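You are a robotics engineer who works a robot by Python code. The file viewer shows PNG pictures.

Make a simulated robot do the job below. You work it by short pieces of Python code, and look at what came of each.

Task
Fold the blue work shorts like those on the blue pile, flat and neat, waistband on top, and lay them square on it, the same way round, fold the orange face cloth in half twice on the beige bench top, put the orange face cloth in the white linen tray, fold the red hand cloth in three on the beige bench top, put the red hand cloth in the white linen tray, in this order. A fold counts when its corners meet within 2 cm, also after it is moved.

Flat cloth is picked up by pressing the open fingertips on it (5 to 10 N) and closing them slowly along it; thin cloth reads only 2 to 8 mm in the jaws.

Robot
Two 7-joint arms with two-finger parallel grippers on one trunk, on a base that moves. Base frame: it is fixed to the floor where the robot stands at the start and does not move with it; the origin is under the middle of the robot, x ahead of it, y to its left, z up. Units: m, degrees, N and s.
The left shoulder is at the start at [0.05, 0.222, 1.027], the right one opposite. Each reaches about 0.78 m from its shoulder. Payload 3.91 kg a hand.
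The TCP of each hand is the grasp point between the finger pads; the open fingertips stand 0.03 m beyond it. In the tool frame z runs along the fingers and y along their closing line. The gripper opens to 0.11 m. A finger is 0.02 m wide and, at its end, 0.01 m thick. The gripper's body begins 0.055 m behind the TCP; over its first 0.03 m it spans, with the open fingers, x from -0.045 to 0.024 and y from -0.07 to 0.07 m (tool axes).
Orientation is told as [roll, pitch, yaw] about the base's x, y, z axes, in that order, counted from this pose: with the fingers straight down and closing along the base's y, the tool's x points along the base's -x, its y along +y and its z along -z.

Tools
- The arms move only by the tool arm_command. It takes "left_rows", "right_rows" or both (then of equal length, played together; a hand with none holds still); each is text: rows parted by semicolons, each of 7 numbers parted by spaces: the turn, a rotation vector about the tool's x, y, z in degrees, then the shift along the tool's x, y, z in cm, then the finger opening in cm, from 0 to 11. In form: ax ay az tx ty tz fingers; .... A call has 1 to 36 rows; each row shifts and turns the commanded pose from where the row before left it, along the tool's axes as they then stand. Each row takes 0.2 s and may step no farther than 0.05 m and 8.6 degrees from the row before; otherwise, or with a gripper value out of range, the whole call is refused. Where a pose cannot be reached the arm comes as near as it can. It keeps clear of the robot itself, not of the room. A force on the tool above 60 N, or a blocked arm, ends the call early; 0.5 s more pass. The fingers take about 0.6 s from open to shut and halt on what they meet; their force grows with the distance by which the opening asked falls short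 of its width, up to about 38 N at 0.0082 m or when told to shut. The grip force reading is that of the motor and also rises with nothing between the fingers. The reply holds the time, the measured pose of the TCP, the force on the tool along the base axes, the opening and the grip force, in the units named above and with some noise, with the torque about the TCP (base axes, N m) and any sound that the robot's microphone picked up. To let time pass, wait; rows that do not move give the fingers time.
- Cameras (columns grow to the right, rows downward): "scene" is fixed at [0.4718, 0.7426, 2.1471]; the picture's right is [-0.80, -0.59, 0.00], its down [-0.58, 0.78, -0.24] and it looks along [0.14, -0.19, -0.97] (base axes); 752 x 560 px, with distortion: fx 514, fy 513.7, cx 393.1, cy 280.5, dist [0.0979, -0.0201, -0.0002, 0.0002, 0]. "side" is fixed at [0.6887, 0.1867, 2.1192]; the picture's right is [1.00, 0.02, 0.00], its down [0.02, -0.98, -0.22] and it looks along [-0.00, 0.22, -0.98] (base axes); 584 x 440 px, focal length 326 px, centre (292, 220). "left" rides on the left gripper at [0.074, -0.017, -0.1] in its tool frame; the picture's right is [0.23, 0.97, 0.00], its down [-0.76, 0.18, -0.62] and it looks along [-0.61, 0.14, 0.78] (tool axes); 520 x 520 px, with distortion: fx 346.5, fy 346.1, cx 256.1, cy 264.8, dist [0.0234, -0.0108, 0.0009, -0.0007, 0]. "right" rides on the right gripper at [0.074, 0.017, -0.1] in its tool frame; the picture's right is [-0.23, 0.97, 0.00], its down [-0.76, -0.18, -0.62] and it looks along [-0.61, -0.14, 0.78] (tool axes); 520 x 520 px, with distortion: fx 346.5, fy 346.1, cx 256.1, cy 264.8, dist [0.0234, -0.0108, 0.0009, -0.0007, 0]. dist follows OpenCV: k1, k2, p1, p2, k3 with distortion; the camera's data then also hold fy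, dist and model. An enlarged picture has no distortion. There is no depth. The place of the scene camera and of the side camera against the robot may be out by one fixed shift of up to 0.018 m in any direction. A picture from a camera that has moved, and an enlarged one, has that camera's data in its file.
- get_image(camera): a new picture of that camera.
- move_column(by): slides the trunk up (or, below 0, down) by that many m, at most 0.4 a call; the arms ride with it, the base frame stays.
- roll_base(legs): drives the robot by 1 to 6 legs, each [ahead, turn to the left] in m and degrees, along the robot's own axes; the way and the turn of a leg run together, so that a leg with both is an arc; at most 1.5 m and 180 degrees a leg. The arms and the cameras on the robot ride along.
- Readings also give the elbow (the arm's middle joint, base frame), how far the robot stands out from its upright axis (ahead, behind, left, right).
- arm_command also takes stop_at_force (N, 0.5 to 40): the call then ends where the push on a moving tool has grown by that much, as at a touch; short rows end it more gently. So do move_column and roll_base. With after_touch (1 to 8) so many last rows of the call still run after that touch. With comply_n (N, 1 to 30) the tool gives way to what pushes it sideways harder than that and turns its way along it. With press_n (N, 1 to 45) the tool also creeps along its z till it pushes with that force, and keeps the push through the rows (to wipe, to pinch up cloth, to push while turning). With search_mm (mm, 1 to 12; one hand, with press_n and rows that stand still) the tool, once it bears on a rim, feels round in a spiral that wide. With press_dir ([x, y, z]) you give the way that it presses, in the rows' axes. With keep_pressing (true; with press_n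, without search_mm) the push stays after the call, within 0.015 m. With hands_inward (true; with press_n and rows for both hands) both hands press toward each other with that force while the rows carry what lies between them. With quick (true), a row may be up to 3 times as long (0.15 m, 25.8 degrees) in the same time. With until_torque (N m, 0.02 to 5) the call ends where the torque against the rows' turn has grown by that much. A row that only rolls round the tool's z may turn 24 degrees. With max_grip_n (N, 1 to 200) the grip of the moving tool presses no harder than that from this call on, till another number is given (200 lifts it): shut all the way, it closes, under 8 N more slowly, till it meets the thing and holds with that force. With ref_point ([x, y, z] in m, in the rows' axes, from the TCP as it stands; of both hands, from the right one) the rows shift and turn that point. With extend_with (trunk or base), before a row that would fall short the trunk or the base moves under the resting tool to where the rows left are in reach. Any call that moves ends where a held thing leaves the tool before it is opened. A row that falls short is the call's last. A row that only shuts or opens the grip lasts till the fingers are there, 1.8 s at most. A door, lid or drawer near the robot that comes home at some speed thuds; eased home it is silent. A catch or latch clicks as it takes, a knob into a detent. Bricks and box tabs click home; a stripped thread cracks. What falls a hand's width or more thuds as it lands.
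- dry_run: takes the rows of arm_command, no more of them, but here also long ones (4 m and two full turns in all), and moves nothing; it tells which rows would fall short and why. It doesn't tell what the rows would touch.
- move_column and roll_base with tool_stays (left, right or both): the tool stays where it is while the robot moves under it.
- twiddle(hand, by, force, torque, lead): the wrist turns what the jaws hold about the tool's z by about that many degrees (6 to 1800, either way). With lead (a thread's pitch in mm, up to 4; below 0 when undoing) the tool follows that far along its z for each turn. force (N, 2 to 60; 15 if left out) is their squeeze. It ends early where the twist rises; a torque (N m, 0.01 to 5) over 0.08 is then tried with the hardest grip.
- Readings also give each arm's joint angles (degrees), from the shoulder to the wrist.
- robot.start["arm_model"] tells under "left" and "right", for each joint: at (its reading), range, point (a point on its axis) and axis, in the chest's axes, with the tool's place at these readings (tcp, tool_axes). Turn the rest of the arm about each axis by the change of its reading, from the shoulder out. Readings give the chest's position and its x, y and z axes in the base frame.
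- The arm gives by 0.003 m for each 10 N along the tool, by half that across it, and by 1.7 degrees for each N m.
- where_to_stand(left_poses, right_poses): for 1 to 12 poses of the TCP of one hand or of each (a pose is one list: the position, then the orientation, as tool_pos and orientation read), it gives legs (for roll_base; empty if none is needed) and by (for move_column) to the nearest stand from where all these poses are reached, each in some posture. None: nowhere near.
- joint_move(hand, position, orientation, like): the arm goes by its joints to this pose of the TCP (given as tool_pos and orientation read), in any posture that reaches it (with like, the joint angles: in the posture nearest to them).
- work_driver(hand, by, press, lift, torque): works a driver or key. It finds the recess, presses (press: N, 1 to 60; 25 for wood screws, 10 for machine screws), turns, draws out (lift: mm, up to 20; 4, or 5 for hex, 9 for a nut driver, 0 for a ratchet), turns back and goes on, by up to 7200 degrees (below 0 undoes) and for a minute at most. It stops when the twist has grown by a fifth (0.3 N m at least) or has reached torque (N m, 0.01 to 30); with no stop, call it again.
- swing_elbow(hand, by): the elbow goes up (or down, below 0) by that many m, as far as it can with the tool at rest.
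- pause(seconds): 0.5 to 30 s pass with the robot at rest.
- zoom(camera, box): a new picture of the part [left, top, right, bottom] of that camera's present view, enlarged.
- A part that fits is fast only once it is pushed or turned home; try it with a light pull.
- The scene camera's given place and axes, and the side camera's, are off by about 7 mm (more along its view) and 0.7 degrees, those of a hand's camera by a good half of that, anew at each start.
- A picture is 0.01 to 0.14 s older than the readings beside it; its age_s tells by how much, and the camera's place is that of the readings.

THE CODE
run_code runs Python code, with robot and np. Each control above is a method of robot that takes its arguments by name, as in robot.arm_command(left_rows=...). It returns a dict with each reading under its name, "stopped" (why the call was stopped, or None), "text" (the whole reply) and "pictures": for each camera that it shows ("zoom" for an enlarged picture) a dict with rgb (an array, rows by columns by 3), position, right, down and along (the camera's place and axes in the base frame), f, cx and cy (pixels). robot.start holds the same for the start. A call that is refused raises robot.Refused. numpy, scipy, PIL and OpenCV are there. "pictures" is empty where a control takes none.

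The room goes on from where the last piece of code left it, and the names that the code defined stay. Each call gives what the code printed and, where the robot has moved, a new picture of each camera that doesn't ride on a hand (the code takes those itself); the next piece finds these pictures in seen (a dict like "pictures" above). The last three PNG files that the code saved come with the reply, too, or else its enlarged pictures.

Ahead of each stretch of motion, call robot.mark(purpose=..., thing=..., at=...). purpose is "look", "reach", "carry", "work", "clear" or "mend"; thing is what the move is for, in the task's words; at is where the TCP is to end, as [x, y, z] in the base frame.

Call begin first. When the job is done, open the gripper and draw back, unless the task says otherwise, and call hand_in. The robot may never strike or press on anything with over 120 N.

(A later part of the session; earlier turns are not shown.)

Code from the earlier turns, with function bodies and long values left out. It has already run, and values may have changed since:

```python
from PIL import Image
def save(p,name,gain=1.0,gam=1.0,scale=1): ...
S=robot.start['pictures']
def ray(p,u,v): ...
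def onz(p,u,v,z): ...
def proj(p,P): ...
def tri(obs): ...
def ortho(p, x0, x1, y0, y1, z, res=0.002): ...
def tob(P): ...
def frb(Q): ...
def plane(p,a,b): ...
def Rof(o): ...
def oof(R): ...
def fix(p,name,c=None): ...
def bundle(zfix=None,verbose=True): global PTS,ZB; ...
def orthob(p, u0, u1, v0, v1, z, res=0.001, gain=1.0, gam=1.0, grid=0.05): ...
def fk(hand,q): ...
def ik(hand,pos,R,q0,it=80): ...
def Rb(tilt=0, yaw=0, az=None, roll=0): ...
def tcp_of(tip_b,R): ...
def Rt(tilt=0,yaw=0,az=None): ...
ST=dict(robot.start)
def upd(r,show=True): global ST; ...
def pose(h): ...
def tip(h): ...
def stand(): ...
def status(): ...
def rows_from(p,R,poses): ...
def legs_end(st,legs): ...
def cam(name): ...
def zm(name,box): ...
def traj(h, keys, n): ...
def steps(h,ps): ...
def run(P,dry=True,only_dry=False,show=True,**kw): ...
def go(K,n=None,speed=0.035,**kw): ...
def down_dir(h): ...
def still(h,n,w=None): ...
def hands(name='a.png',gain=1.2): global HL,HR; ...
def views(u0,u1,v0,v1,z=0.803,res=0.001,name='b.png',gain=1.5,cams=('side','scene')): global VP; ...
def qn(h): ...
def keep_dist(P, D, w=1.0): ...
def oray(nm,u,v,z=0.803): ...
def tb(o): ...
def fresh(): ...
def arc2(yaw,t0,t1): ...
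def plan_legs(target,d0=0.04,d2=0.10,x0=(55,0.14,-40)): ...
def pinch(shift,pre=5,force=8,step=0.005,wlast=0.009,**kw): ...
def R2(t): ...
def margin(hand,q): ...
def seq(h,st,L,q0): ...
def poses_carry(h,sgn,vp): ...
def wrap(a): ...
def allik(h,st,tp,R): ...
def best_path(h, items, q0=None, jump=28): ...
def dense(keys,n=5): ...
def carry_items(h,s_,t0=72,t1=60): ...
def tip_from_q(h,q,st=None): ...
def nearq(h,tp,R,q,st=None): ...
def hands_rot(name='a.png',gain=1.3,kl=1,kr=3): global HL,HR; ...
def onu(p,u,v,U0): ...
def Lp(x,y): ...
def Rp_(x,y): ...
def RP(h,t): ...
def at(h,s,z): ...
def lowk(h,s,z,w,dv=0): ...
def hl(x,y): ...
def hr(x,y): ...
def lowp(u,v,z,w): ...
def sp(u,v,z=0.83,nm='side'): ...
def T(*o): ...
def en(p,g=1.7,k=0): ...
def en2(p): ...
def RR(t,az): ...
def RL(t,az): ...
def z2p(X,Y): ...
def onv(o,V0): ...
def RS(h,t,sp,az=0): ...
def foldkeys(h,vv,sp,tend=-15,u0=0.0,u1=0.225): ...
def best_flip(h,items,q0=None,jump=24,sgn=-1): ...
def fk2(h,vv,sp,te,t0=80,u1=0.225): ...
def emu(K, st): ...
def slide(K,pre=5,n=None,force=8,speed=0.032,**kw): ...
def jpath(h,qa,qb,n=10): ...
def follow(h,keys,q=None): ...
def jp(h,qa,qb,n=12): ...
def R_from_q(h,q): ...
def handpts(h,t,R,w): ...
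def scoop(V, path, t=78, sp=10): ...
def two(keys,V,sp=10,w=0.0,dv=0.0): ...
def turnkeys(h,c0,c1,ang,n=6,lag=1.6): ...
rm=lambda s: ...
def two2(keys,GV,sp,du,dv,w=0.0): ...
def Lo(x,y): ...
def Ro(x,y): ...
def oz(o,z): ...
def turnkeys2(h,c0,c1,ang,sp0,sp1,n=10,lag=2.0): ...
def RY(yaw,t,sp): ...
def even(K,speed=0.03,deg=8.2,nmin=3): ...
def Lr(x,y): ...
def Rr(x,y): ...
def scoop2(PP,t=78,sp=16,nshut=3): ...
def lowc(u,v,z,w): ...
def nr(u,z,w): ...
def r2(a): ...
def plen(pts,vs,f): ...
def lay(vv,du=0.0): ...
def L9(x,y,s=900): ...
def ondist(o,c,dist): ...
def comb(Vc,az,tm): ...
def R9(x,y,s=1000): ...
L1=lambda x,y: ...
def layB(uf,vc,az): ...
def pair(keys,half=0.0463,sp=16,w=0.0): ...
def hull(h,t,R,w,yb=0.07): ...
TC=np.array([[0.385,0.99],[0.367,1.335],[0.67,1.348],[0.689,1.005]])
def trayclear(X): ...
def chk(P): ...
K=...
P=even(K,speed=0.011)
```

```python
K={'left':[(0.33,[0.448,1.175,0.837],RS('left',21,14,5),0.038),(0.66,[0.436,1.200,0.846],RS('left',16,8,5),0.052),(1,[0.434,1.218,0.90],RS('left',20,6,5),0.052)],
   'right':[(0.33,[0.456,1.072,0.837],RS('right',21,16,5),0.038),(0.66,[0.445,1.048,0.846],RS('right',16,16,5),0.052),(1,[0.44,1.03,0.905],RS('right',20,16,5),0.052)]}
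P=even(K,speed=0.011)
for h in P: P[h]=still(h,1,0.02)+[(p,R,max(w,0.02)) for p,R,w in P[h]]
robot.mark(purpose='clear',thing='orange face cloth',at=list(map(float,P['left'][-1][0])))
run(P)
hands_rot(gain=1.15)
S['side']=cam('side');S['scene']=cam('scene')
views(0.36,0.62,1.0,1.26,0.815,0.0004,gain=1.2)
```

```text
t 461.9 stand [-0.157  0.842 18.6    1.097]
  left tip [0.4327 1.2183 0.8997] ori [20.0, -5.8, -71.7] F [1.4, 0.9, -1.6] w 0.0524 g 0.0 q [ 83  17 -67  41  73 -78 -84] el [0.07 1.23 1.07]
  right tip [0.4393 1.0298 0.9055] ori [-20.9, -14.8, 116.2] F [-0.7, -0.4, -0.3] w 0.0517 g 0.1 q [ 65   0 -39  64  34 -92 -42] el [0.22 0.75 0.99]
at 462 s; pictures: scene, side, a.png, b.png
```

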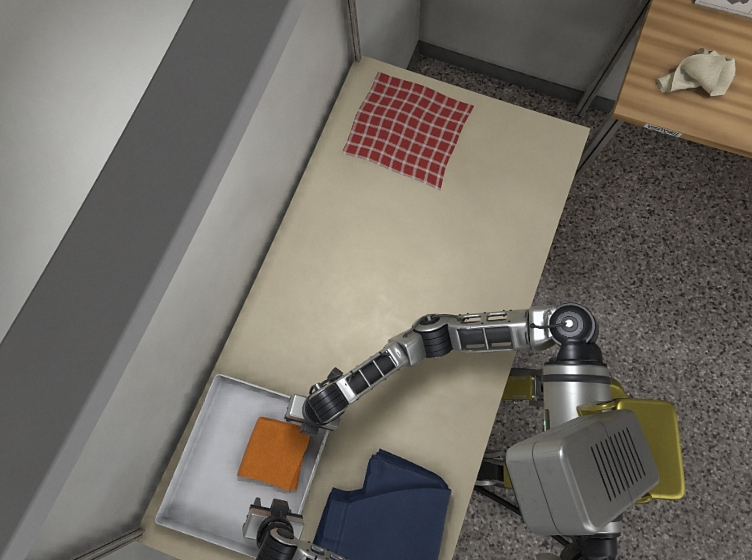

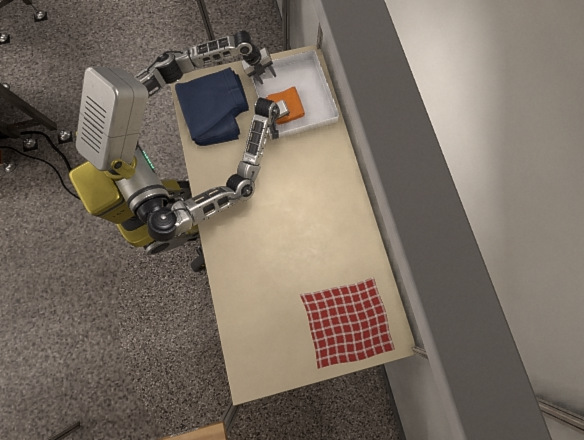

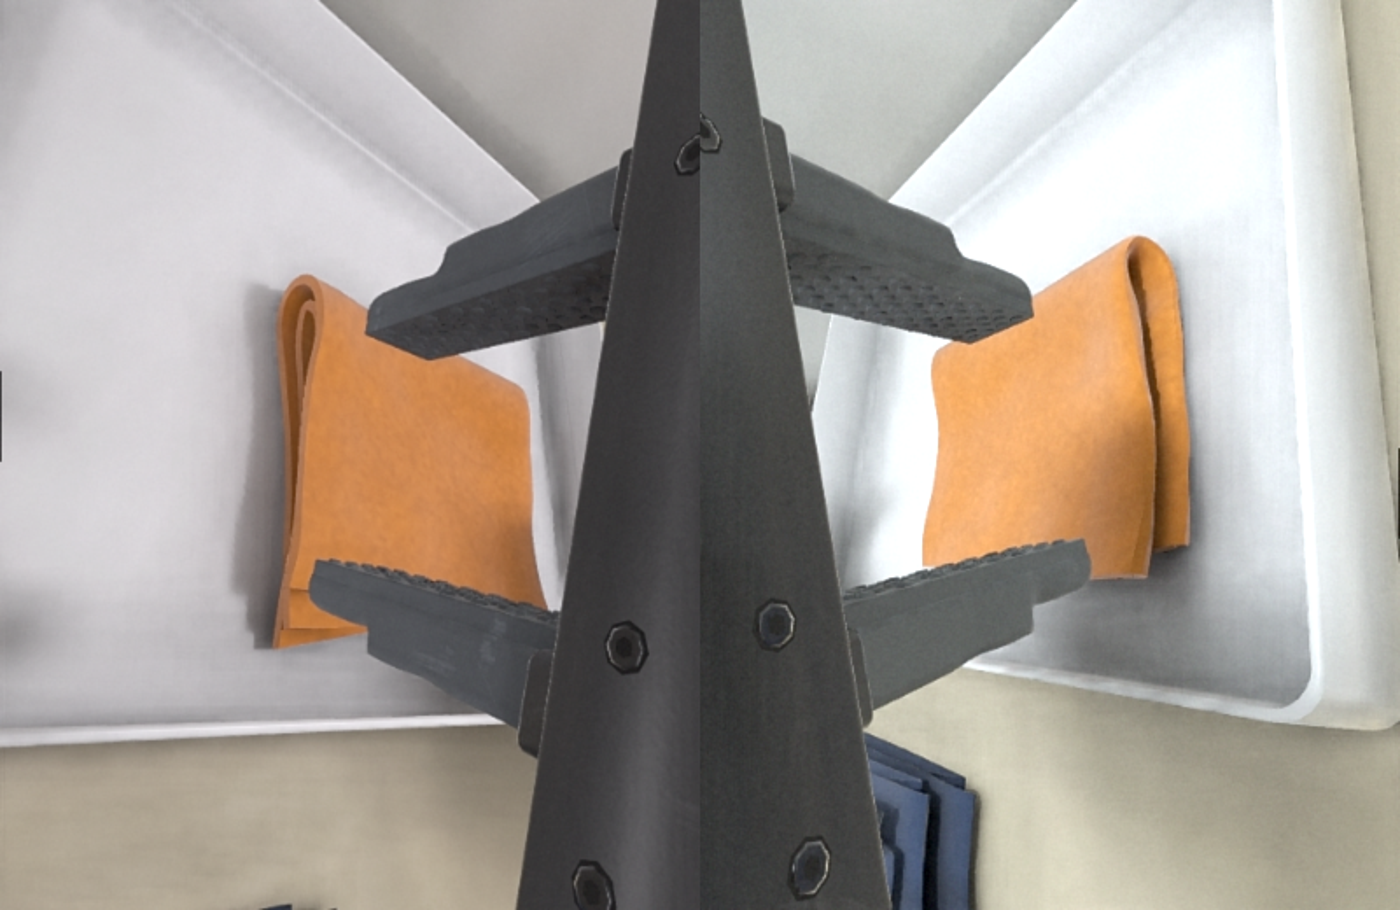

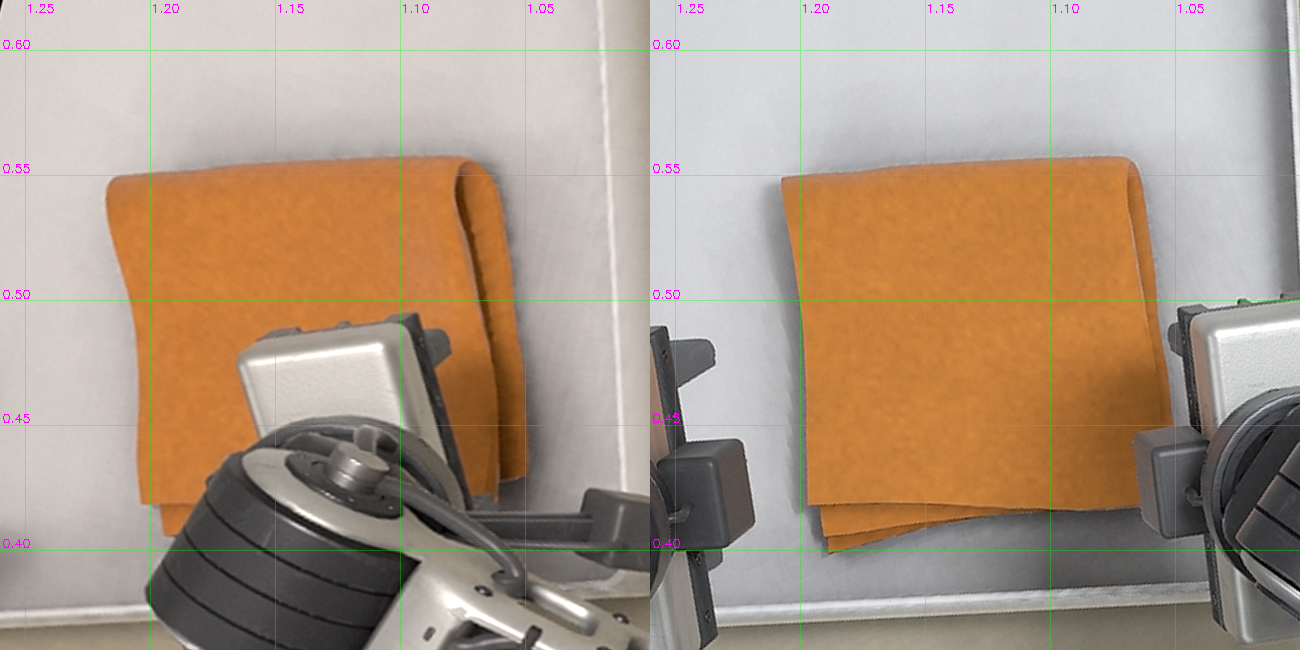

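```python
pz=zm('left',[95,135,175,195]);ZL=fix(pz,'left')
print(pz['rgb'].shape)
Image.fromarray(np.rot90((np.clip(pz['rgb']/255*1.2,0,1)**0.8*255).astype(np.uint8),1)).save('a.png')
views(0.385,0.44,1.165,1.22,0.815,0.0001,gain=1.2)
for a,b,c in [((291,588),(0.4185,1.197),(0.419,1.203)),((290,628),(0.4055,1.191),(0.406,1.194)),((276,648),(0.399,1.1885),None)]:
    print(T(Lr(*a),sp(*b,0.815,'scene')))
```

```text
(520, 520, 3)
(array([0.4159, 1.1944, 0.8269]), [0.0009, 0.0009])
(array([0.404 , 1.1897, 0.8212]), [0.0007, 0.0007])
(array([0.3986, 1.1889, 0.8124]), [0.0007, 0.0007])
at 462 s; pictures: a.png, b.png
```

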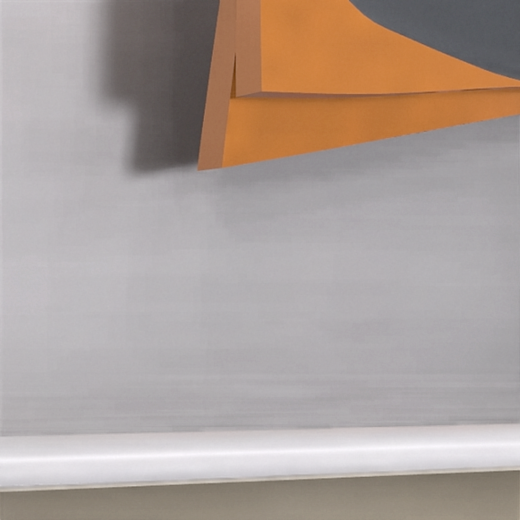

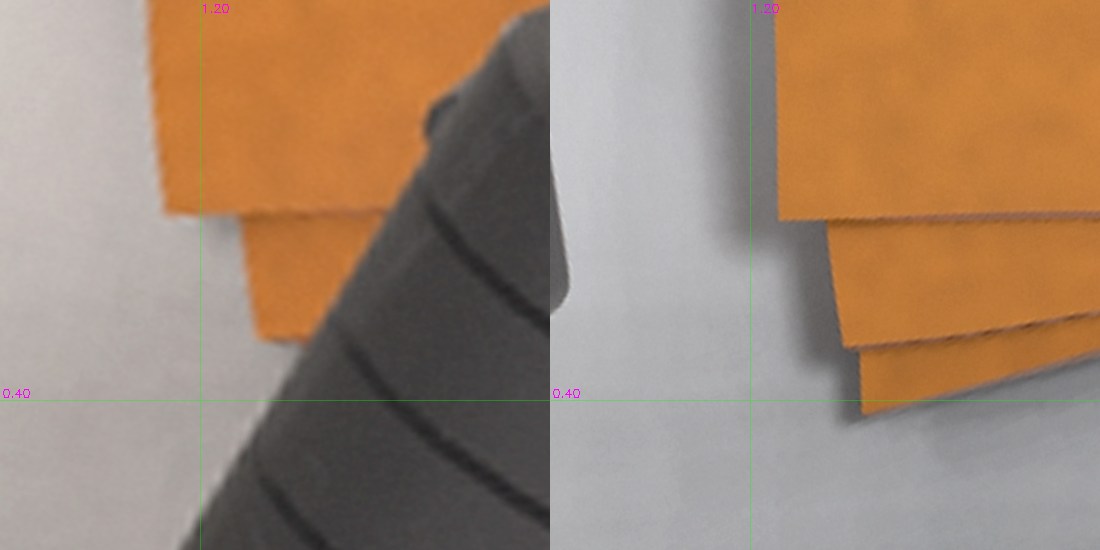

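```python
K={'left':[(0.5,[0.462,1.185,0.895],RS('left',27,3,4),0.02),(1,[0.497,1.130,0.862],RS('left',33,0,3),0.0)],
   'right':[(0.3,[0.43,0.95,0.935],RS('right',20,14,8),0.07),(1,[0.40,0.70,0.93],RS('right',14,4,22),0.10)]}
P=even(K,speed=0.03)
chk({'left':P['left'][-3:]})
robot.mark(purpose='reach',thing='orange face cloth',at=list(map(float,tcp_of(np.array([0.497,1.130,0.827]),RS('left',33,0,3)))))
run(P)
s0=stand()
for hd in (-5,-10,-14):
    st=(s0[0],s0[1],hd,s0[3]);print(hd,[int(-99 if (a:=allik('left',st,np.array(p),RS('left',33,0,3))) is None else a[1][a[0][:,5]<0].max()) for p in [(0.497,1.13,0.862),(0.497,1.13,0.827),(0.612,1.136,0.827),(0.612,1.136,0.86)]])
```

```text
[('left', [0.489, 1.143, 0.871], 0.05, 0.863)]
[('left', [0.494, 1.134, 0.865], 0.043, 0.857)]
[('left', [0.497, 1.13, 0.862], 0.04, 0.854)]
t 465.1 stand [-0.156  0.842 18.6    1.097]
  left tip [0.4974 1.1304 0.8608] ori [32.8, 0.1, -71.6] F [0.1, 1.7, 1.8] w 0.0 g 29.3 q [ 78   6 -72  40  59 -61 -71] el [0.09 1.17 1.04]
  right tip [0.3986 0.7    0.9293] ori [-13.9, -4.1, 127.9] F [0.8, 0.6, 0.8] w 0.0989 g 0.0 q [  57   56  -37  103   73 -103  -60] el [0.19 0.47 1.01]
-5 [55, 58, -99, -3]
-10 [54, 57, 15, 18]
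-14 [54, 57, 25, 27]
at 465 s; pictures: scene, side
```

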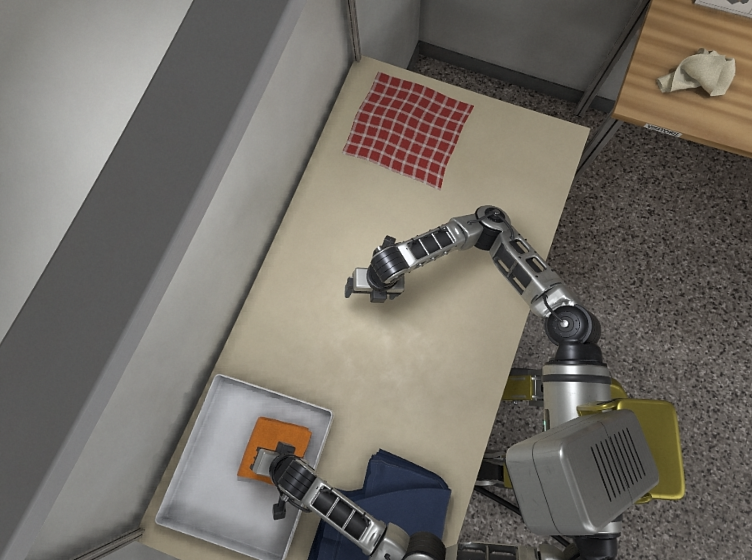

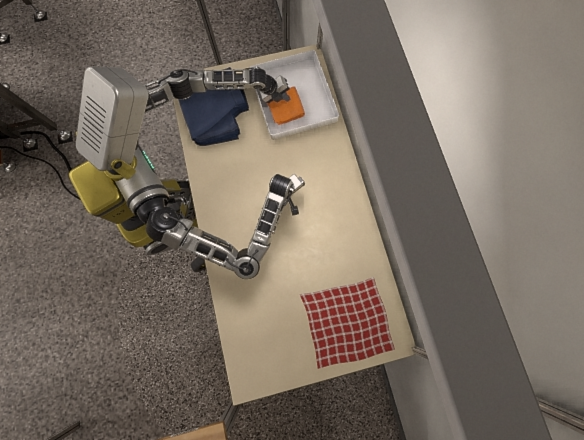

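```python
S['side']=cam('side');S['scene']=cam('scene')
views(-0.55,0.10,0.55,1.30,0.0,0.0012,gain=2.0)
print([l for l in ST['text'].split('\n') if 'stand' in l or 'ahead' in l])
st0=robot.start['pictures']
Image.fromarray(np.hstack([orthob(fix(st0[nm],nm),-0.55,0.10,0.55,1.30,0.0,0.0012,2.0,0.8) for nm in('side','scene')])).save('a.png')
```

```text
['stands out: [0.72, 0.29, 0.3, 0.54]']
at 465 s; pictures: b.png, a.png
```

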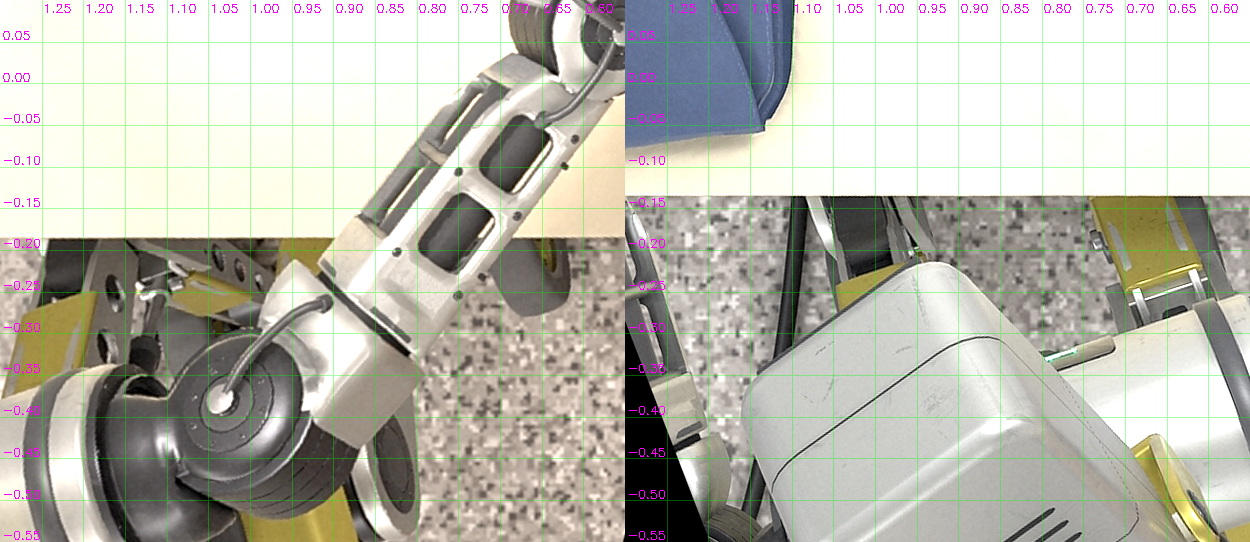

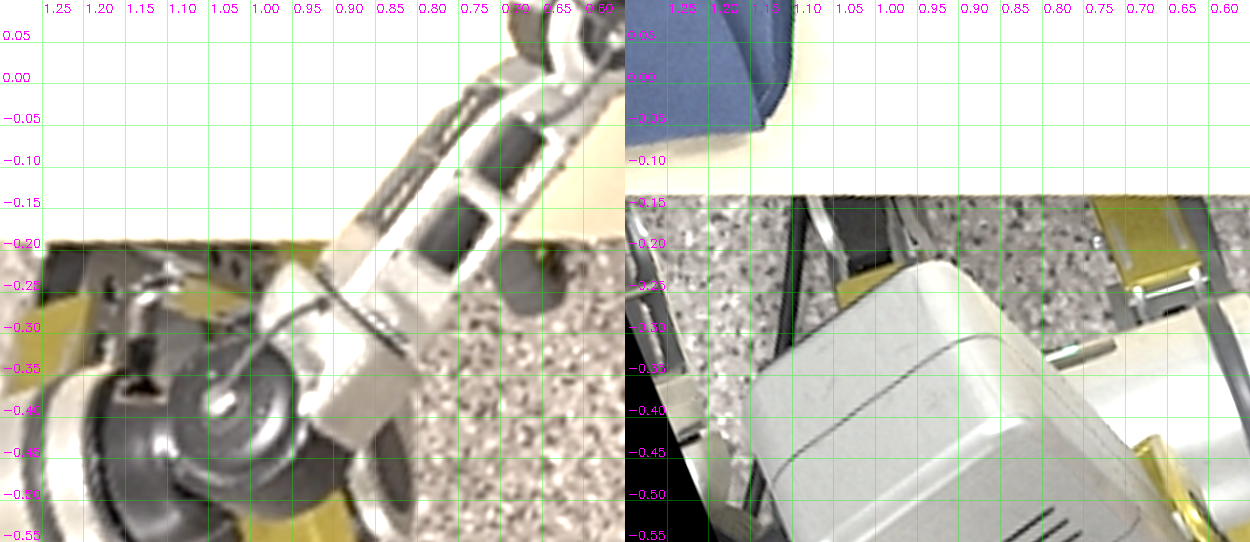

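```python
legs=[[-0.06,-21],[0.06,-11]];print(legs_end(stand(),legs))
r=upd(robot.roll_base(legs=legs,tool_stays='left'))
HL=cam('left')
Image.fromarray(np.rot90(en(HL,1.15),1)).resize((900,900),Image.BICUBIC).save('a.png')
```

```text
[ -0.1561   0.8251 -13.4   ]
t 470.8 stand [ -0.156   0.825 -12.8     1.098]
  left tip [0.4966 1.1313 0.8615] ori [33.2, 0.0, -71.7] F [2.4, -2.2, -0.3] w 0.0 g 29.5 q [ 66  67 -67  89  60 -63 -49] el [0.12 1.26 1.05]
  right tip [0.2442 0.4141 0.9298] ori [-14.0, -4.0, 96.8] F [1.6, -0.7, 0.2] w 0.0989 g 0.1 q [  57   56  -37  103   73 -103  -60] el [-0.06  0.33  1.01]
at 471 s; pictures: scene, side, a.png
```

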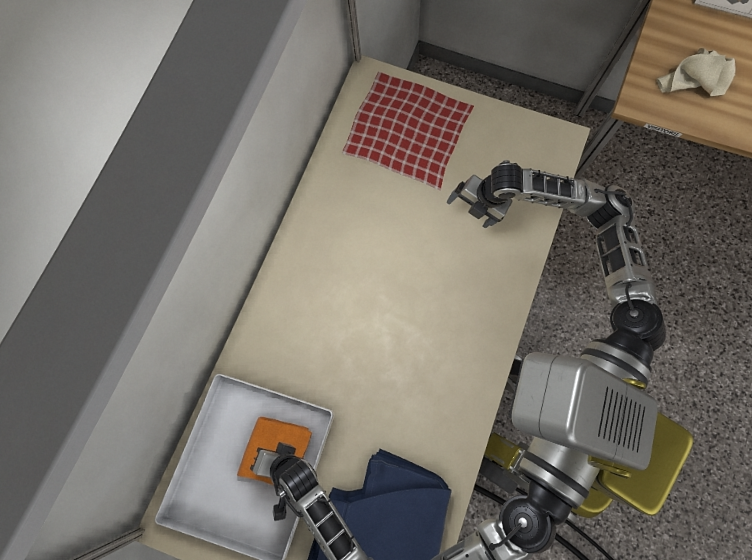

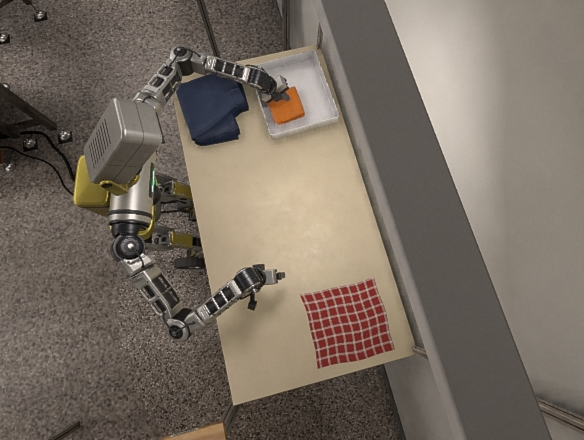

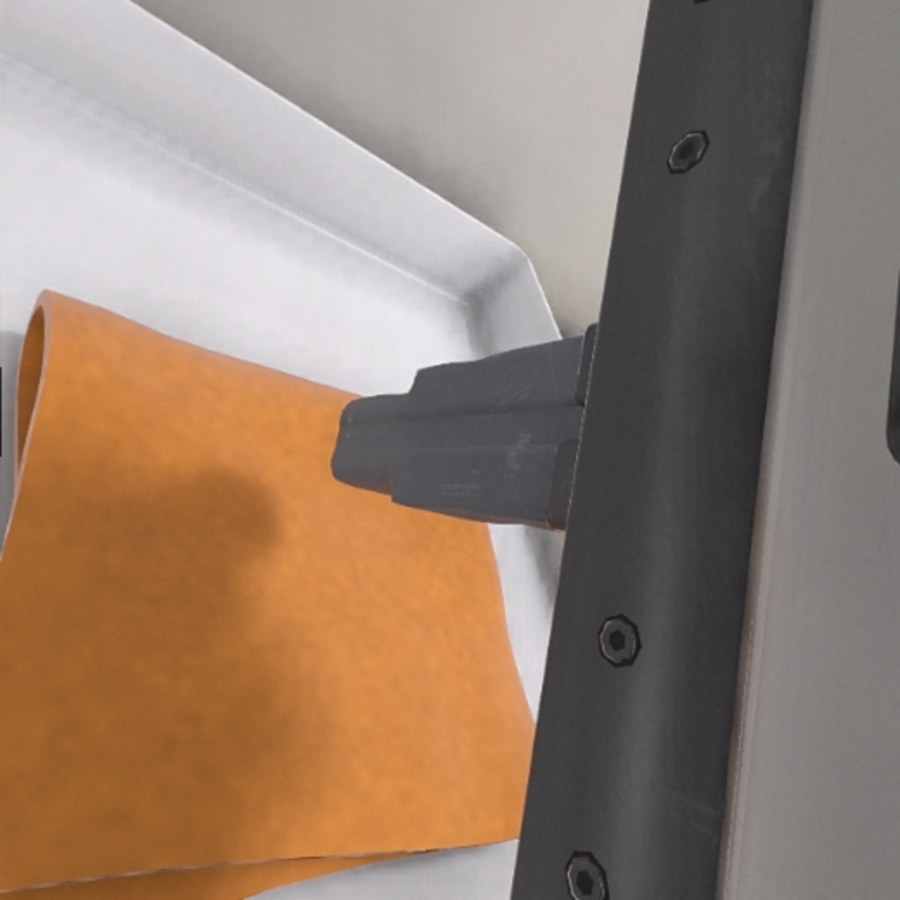

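```python
Rl_=RS('left',32,0,3);f3=np.array([np.cos(np.radians(3)),np.sin(np.radians(3)),0])
p_=np.array([0.497,1.130,0.826])
P={'left':[(tcp_of(p,Rl_),Rl_,0.0) for p in (p_+[0,0,0.022],p_+[0,0,0.007],p_,p_+f3*0.012,p_+f3*0.03)]}
chk(P)
robot.mark(purpose='carry',thing='orange face cloth',at=list(map(float,tcp_of(p_+f3*0.113,Rl_))))
run(P)
HL=cam('left')
Image.fromarray(np.rot90(en(HL,1.15),1)).resize((900,900),Image.BICUBIC).save('a.png')
S['side']=cam('side');S['scene']=cam('scene')
views(0.36,0.62,1.0,1.26,0.815,0.0004,gain=1.2)
```

```text
[('left', [0.497, 1.13, 0.848], 0.029, 0.84)]
[('left', [0.497, 1.13, 0.833], 0.016, 0.825)]
[('left', [0.497, 1.13, 0.826], 0.012, 0.818)]
[('left', [0.509, 1.131, 0.826], 0.022, 0.818)]
[('left', [0.527, 1.132, 0.826], 0.038, 0.818)]
t 472.2 stand [ -0.156   0.825 -12.8     1.098]
  left tip [0.5264 1.1316 0.8258] ori [32.0, 0.2, -71.7] F [0.6, -1.0, 0.4] w 0.0 g 29.3 q [ 64  60 -68  77  60 -60 -54] el [0.15 1.24 1.03]
  right tip [0.2442 0.4142 0.9299] ori [-14.0, -4.0, 96.8] F [1.4, -0.5, 0.4] w 0.0989 g 0.1 q [  57   56  -37  103   73 -103  -60] el [-0.06  0.33  1.01]
at 472 s; pictures: scene, side, a.png, b.png
```

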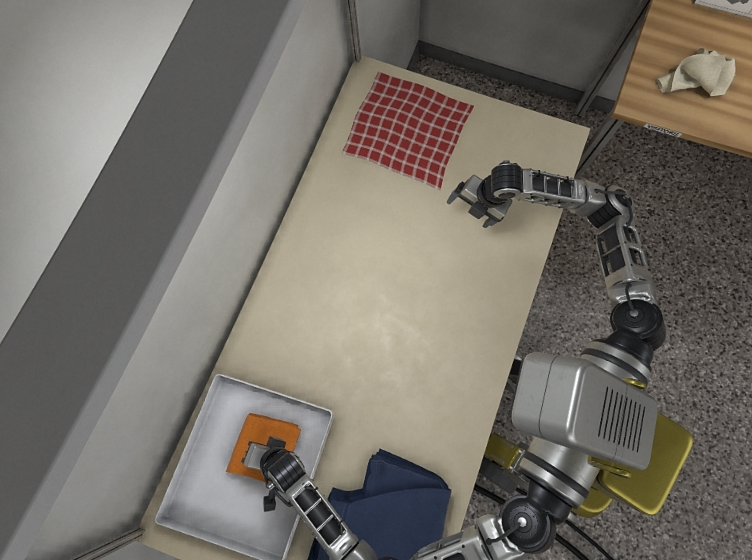

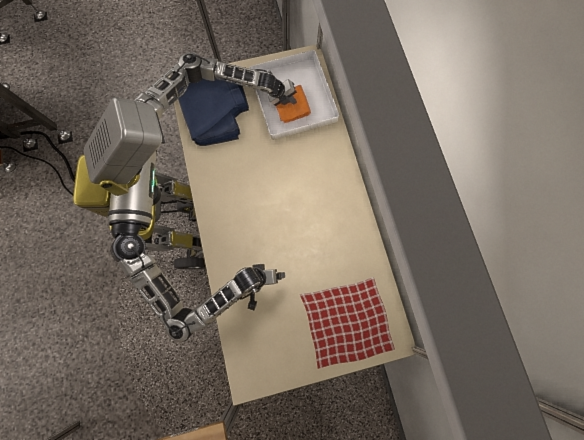

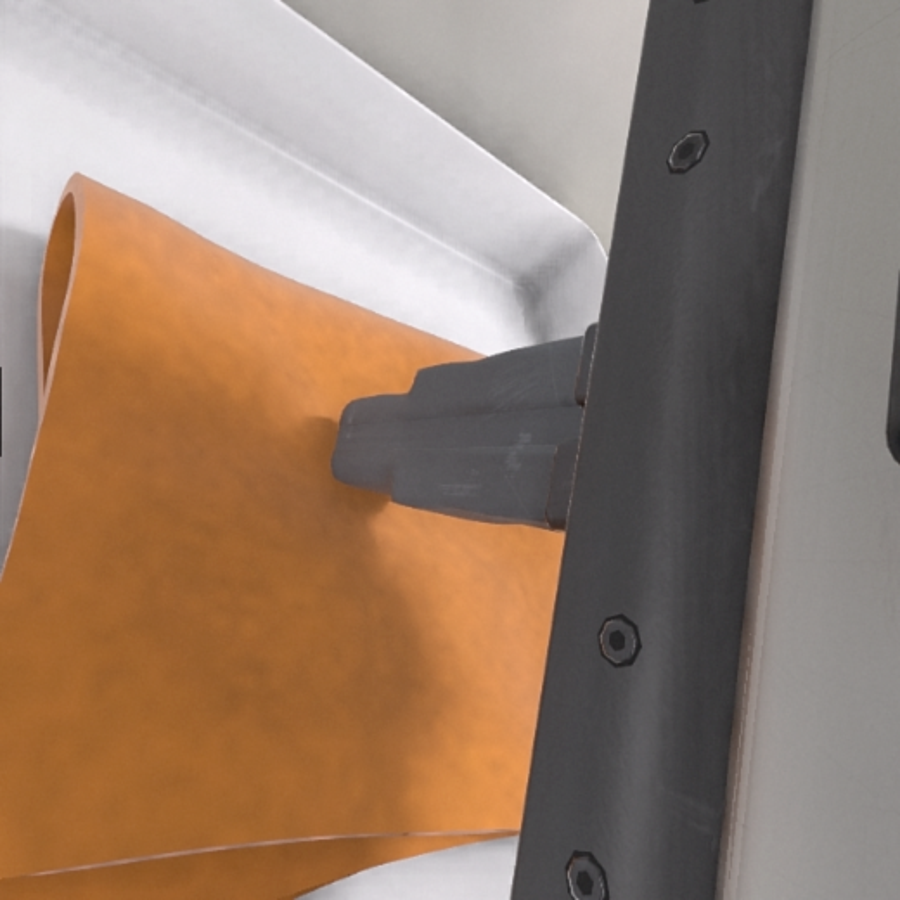

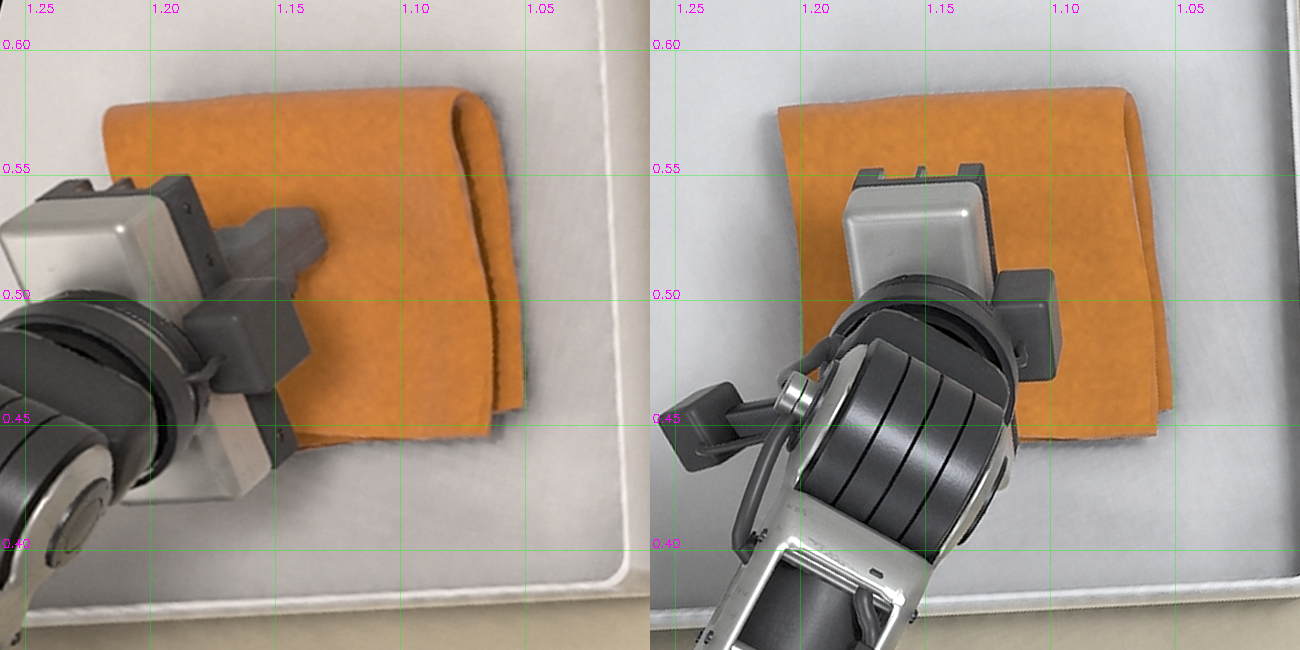

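```python
p1=tip('left');p1[2]=0.826
P={'left':[(tcp_of(p1+f3*d,Rl_),Rl_,0.0) for d in (0.010,0.031,0.053,0.073,0.083)]}
run(P)
K={'left':[(0.25,tip('left')+[-0.004,0.002,0.028],RS('left',34,2,3),0.0),(0.65,[0.55,1.205,0.866],RS('left',37,18,3),0.0),(1,[0.505,1.24,0.852],RS('left',36,32,3),0.0)]}
P=even(K,speed=0.025);chk(P)
robot.mark(purpose='clear',thing='orange face cloth',at=list(map(float,P['left'][-1][0])))
run(P,only_dry=True)
```

```text
t 473.8 stand [ -0.155   0.825 -12.8     1.098]
  left tip [0.6103 1.1361 0.8266] ori [32.3, -0.2, -71.7] F [1.0, 0.4, 0.4] w 0.0 g 29.5 q [ 72  41 -65  39  65 -56 -76] el [0.21 1.15 1.03]
  right tip [0.2442 0.4142 0.9299] ori [-14.0, -4.0, 96.8] F [1.5, -0.5, 0.6] w 0.0989 g 0.1 q [  57   56  -37  103   73 -103  -60] el [-0.06  0.33  1.01]
[('left', [0.61, 1.136, 0.838], 0.056, 0.83)]
[('left', [0.604, 1.14, 0.856], 0.062, 0.848)]
[('left', [0.591, 1.157, 0.861], 0.075, 0.851)]
[('left', [0.577, 1.174, 0.864], 0.082, 0.853)]
[('left', [0.563, 1.191, 0.865], 0.066, 0.854)]
[('left', [0.547, 1.207, 0.866], 0.053, 0.854)]
[('left', [0.531, 1.222, 0.863], 0.043, 0.851)]
[('left', [0.514, 1.235, 0.857], 0.039, 0.844)]
[('left', [0.505, 1.24, 0.852], 0.028, 0.839)]
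DRY: every row is in reach {'left': array([0.024, 5.368])}
at 474 s; pictures: scene, side
```

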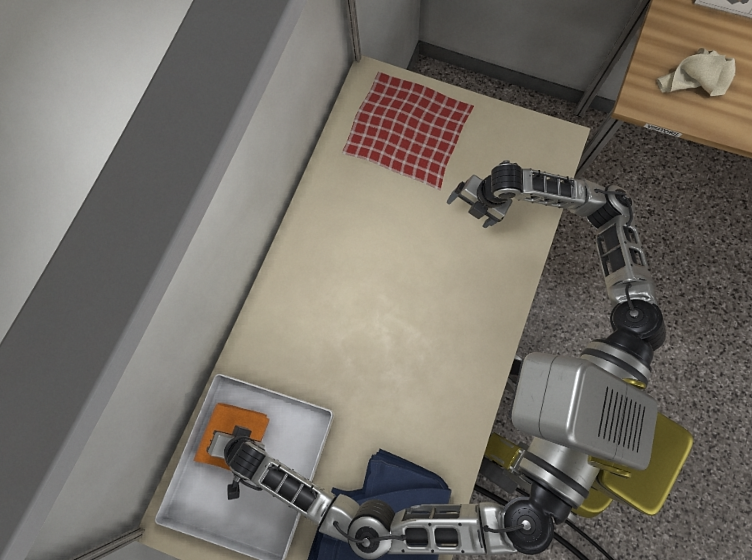

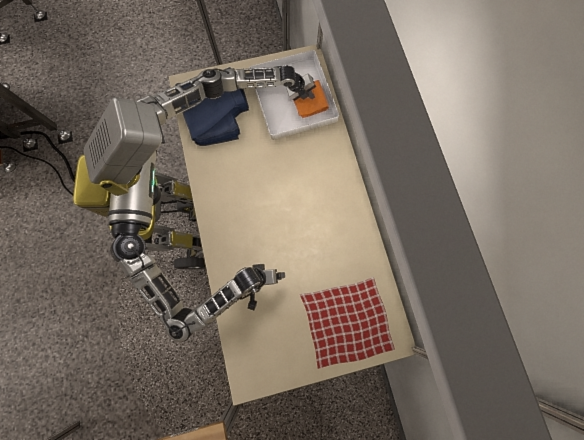

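```python
run(P)
HL=cam('left')
Image.fromarray(np.rot90(en(HL,1.15),1)).resize((900,900),Image.BICUBIC).save('a.png')
x,y=proj(fix(HL,'left'),frb([[0.517,1.193,0.815]]))[0]
pz=zm('left',[x-40,y-40,x+40,y+40]);ZL=fix(pz,'left')
Image.fromarray(np.rot90((np.clip(pz['rgb']/255*1.3,0,1)**0.7*255).astype(np.uint8),1)).resize((900,900),Image.BICUBIC).save('c.png')
S['side']=cam('side');S['scene']=cam('scene')
views(0.48,0.70,1.02,1.24,0.815,0.00033,gain=1.2)
```

```text
t 476.1 stand [ -0.155   0.825 -12.8     1.098]
  left tip [0.5046 1.2396 0.8527] ori [40.5, -25.3, -91.7] F [4.7, -1.4, -0.6] w 0.0 g 29.2 q [  52   66  -45   45  115  -64 -123] el [0.11 1.26 1.03]
  right tip [0.2443 0.4141 0.9298] ori [-14.0, -4.0, 96.8] F [1.7, -0.7, 0.4] w 0.0989 g 0.0 q [  57   56  -37  103   73 -103  -60] el [-0.06  0.33  1.01]
at 476 s; pictures: scene, side, a.png, c.png, b.png
```

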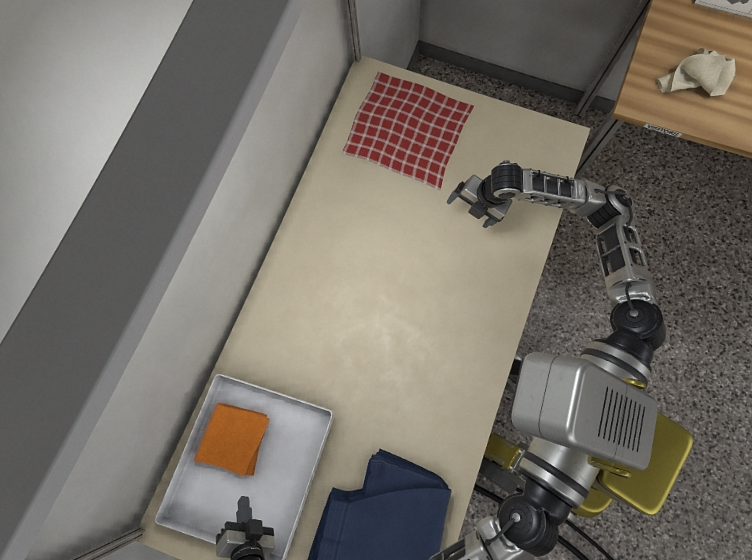

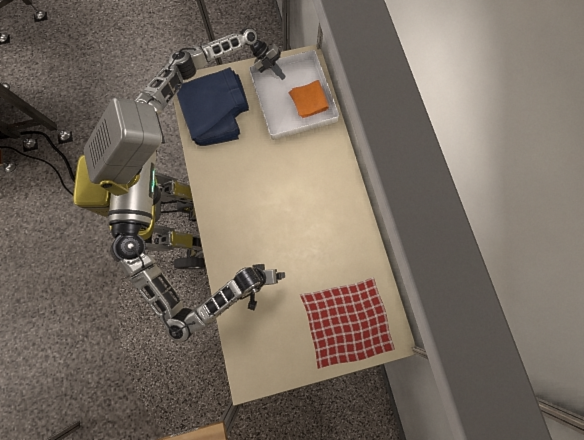

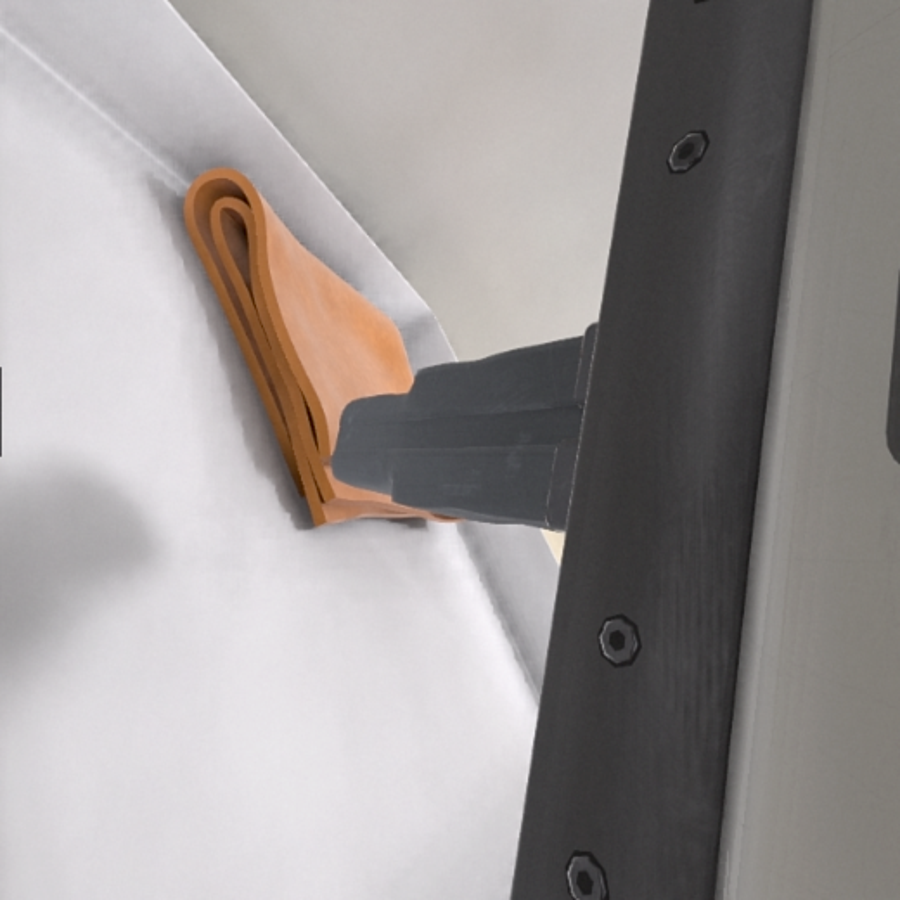

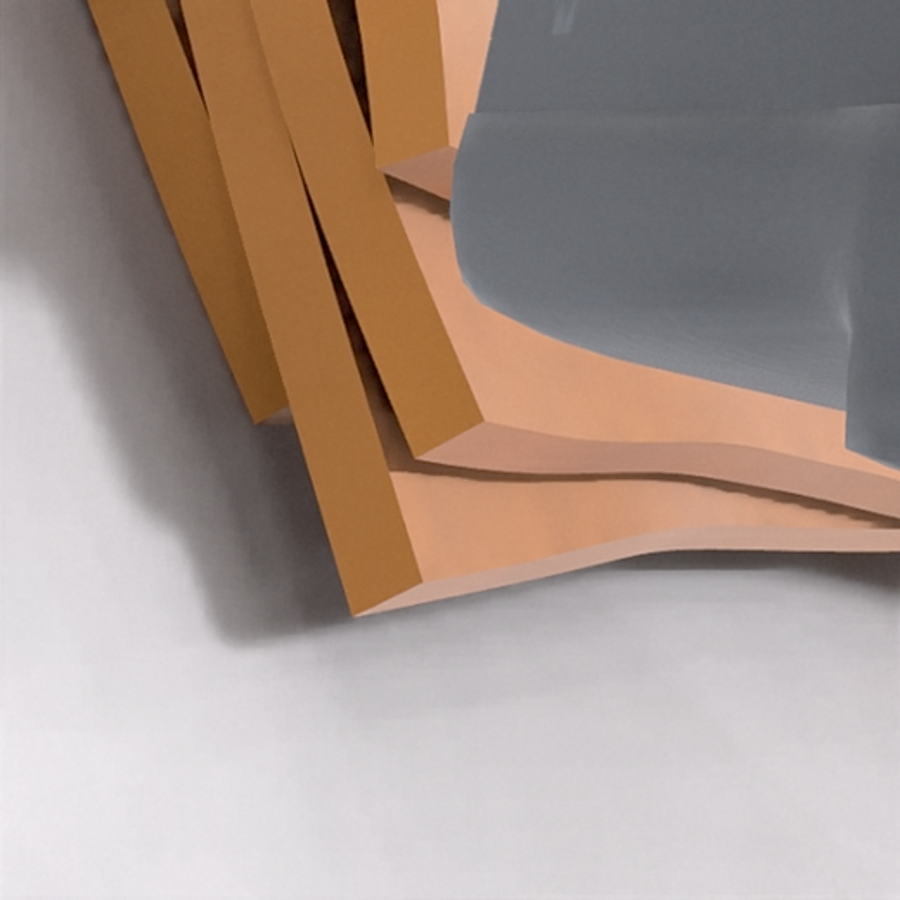

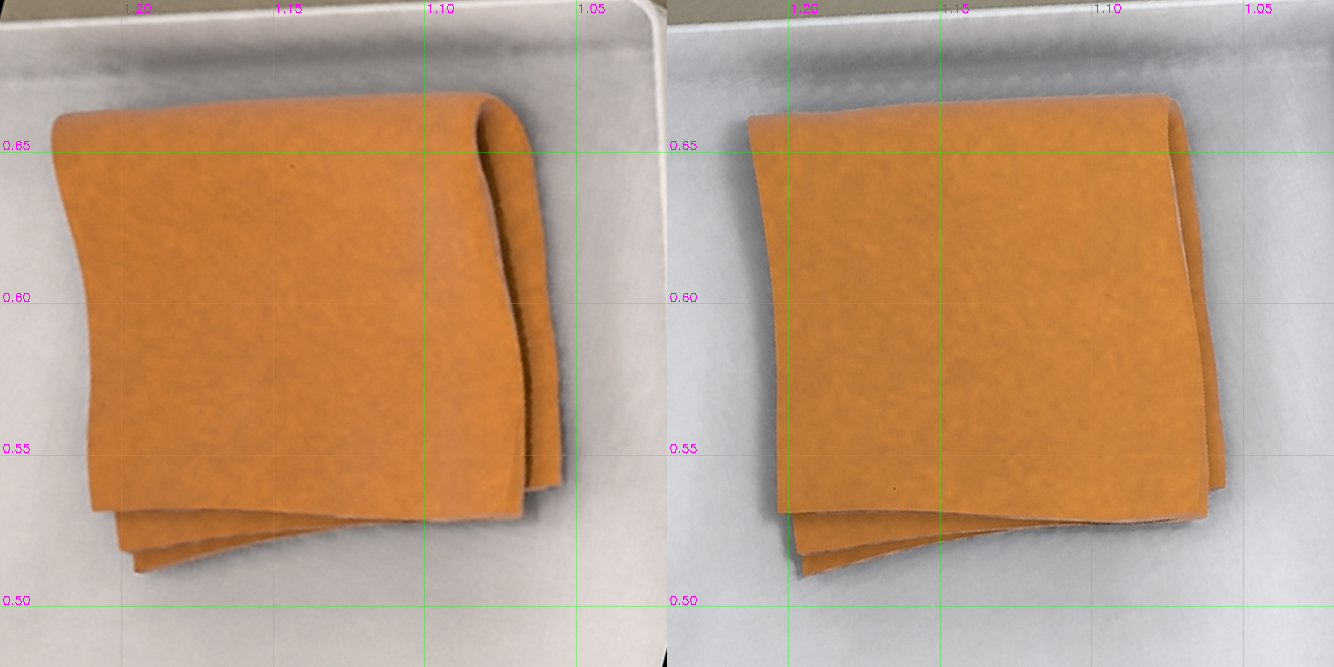

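```python
def Z9(x,y,s=900):
    k=520/s;return (ZL,519.5-(y*k),x*k)
views(0.50,0.545,1.175,1.22,0.815,0.00007,gain=1.2)
cs={}
for nm,a,b,c in [('1st',(448,148),(0.5312,1.2033),(0.5318,1.2097)),('2nd',(485,421),(0.5175,1.1962),(0.5187,1.2005)),('3rd',(422,582),(0.5102,1.1948),(0.5115,1.196))]:
    X,r=T(Z9(*a),sp(*b,0.815,'scene'));X2,r2_=T(sp(*c,0.815,'side'),sp(*b,0.815,'scene'));cs[nm]=X;print(nm,X,r,X2,r2_)
print('3rd bottom',onv(Z9(353,616),cs['3rd'][1]),'1st bottom',onv(Z9(378,168),cs['1st'][1]))
for z in (0.802,0.803,0.804,0.805): print(z,oz(Z9(255,424),z))
```

```text
1st [0.5286 1.2012 0.8245] [0.0005, 0.0005] [0.5289 1.2007 0.8282] [0.0006, 0.0006]
2nd [0.5166 1.1954 0.8186] [0.0002, 0.0002] [0.5165 1.1946 0.8236] [0.0008, 0.0008]
3rd [0.5106 1.1953 0.8123] [0.0002, 0.0002] [0.5105 1.1945 0.817 ] [0.0007, 0.0007]
3rd bottom [0.5105 1.1953 0.808 ] 1st bottom [0.5292 1.2012 0.8205]
0.802 [0.5266 1.1875 0.802 ]
0.803 [0.5257 1.1894 0.803 ]
0.804 [0.5248 1.1912 0.804 ]
0.805 [0.5239 1.1931 0.805 ]
at 476 s; pictures: b.png
```

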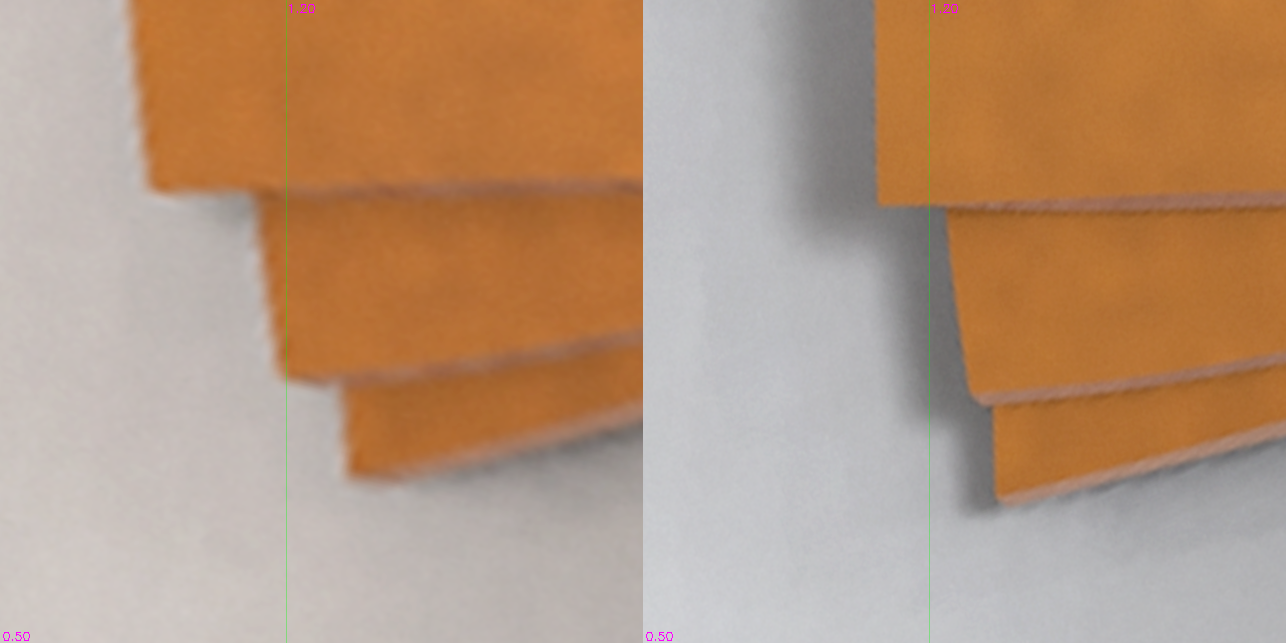

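```python
views(0.29,0.69,-0.01,0.39,0.801,0.0006,gain=1.4)
s0=stand()
A0=np.array([0.428,0.303,0.803]);D=np.array([-0.27,0.553,0])
for hd in (15,22):
    st=(s0[0],s0[1],hd,s0[3])
    for sp0,sp1 in ((-10,10),(0,0),(0,15)):
        ks=[(A0+D*s,RS('right',0,sp0+(sp1-sp0)*s),0.10) for s in np.linspace(0,1,6)]
        print(hd,sp0,sp1,[int(-99 if (a:=allik('right',st,p,R)) is None else a[1][a[0][:,5]<0].max()) for p,R,w in ks],emu({'right':ks},st)[:200])
```

```text
15 -10 10 [24, 36, 38, 25, 17, 18] every row is in reach
15 0 0 [7, 38, 38, 25, 19, 24] every row is in reach
15 0 15 [7, 38, 39, 25, 15, 15] every row is in reach
22 -10 10 [32, 47, 36, 19, 11, 12] every row is in reach
22 0 0 [18, 48, 36, 19, 13, 18] every row is in reach
22 0 15 [18, 48, 38, 20, 10, 10] every row is in reach
at 476 s; pictures: scene, side, b.png
```

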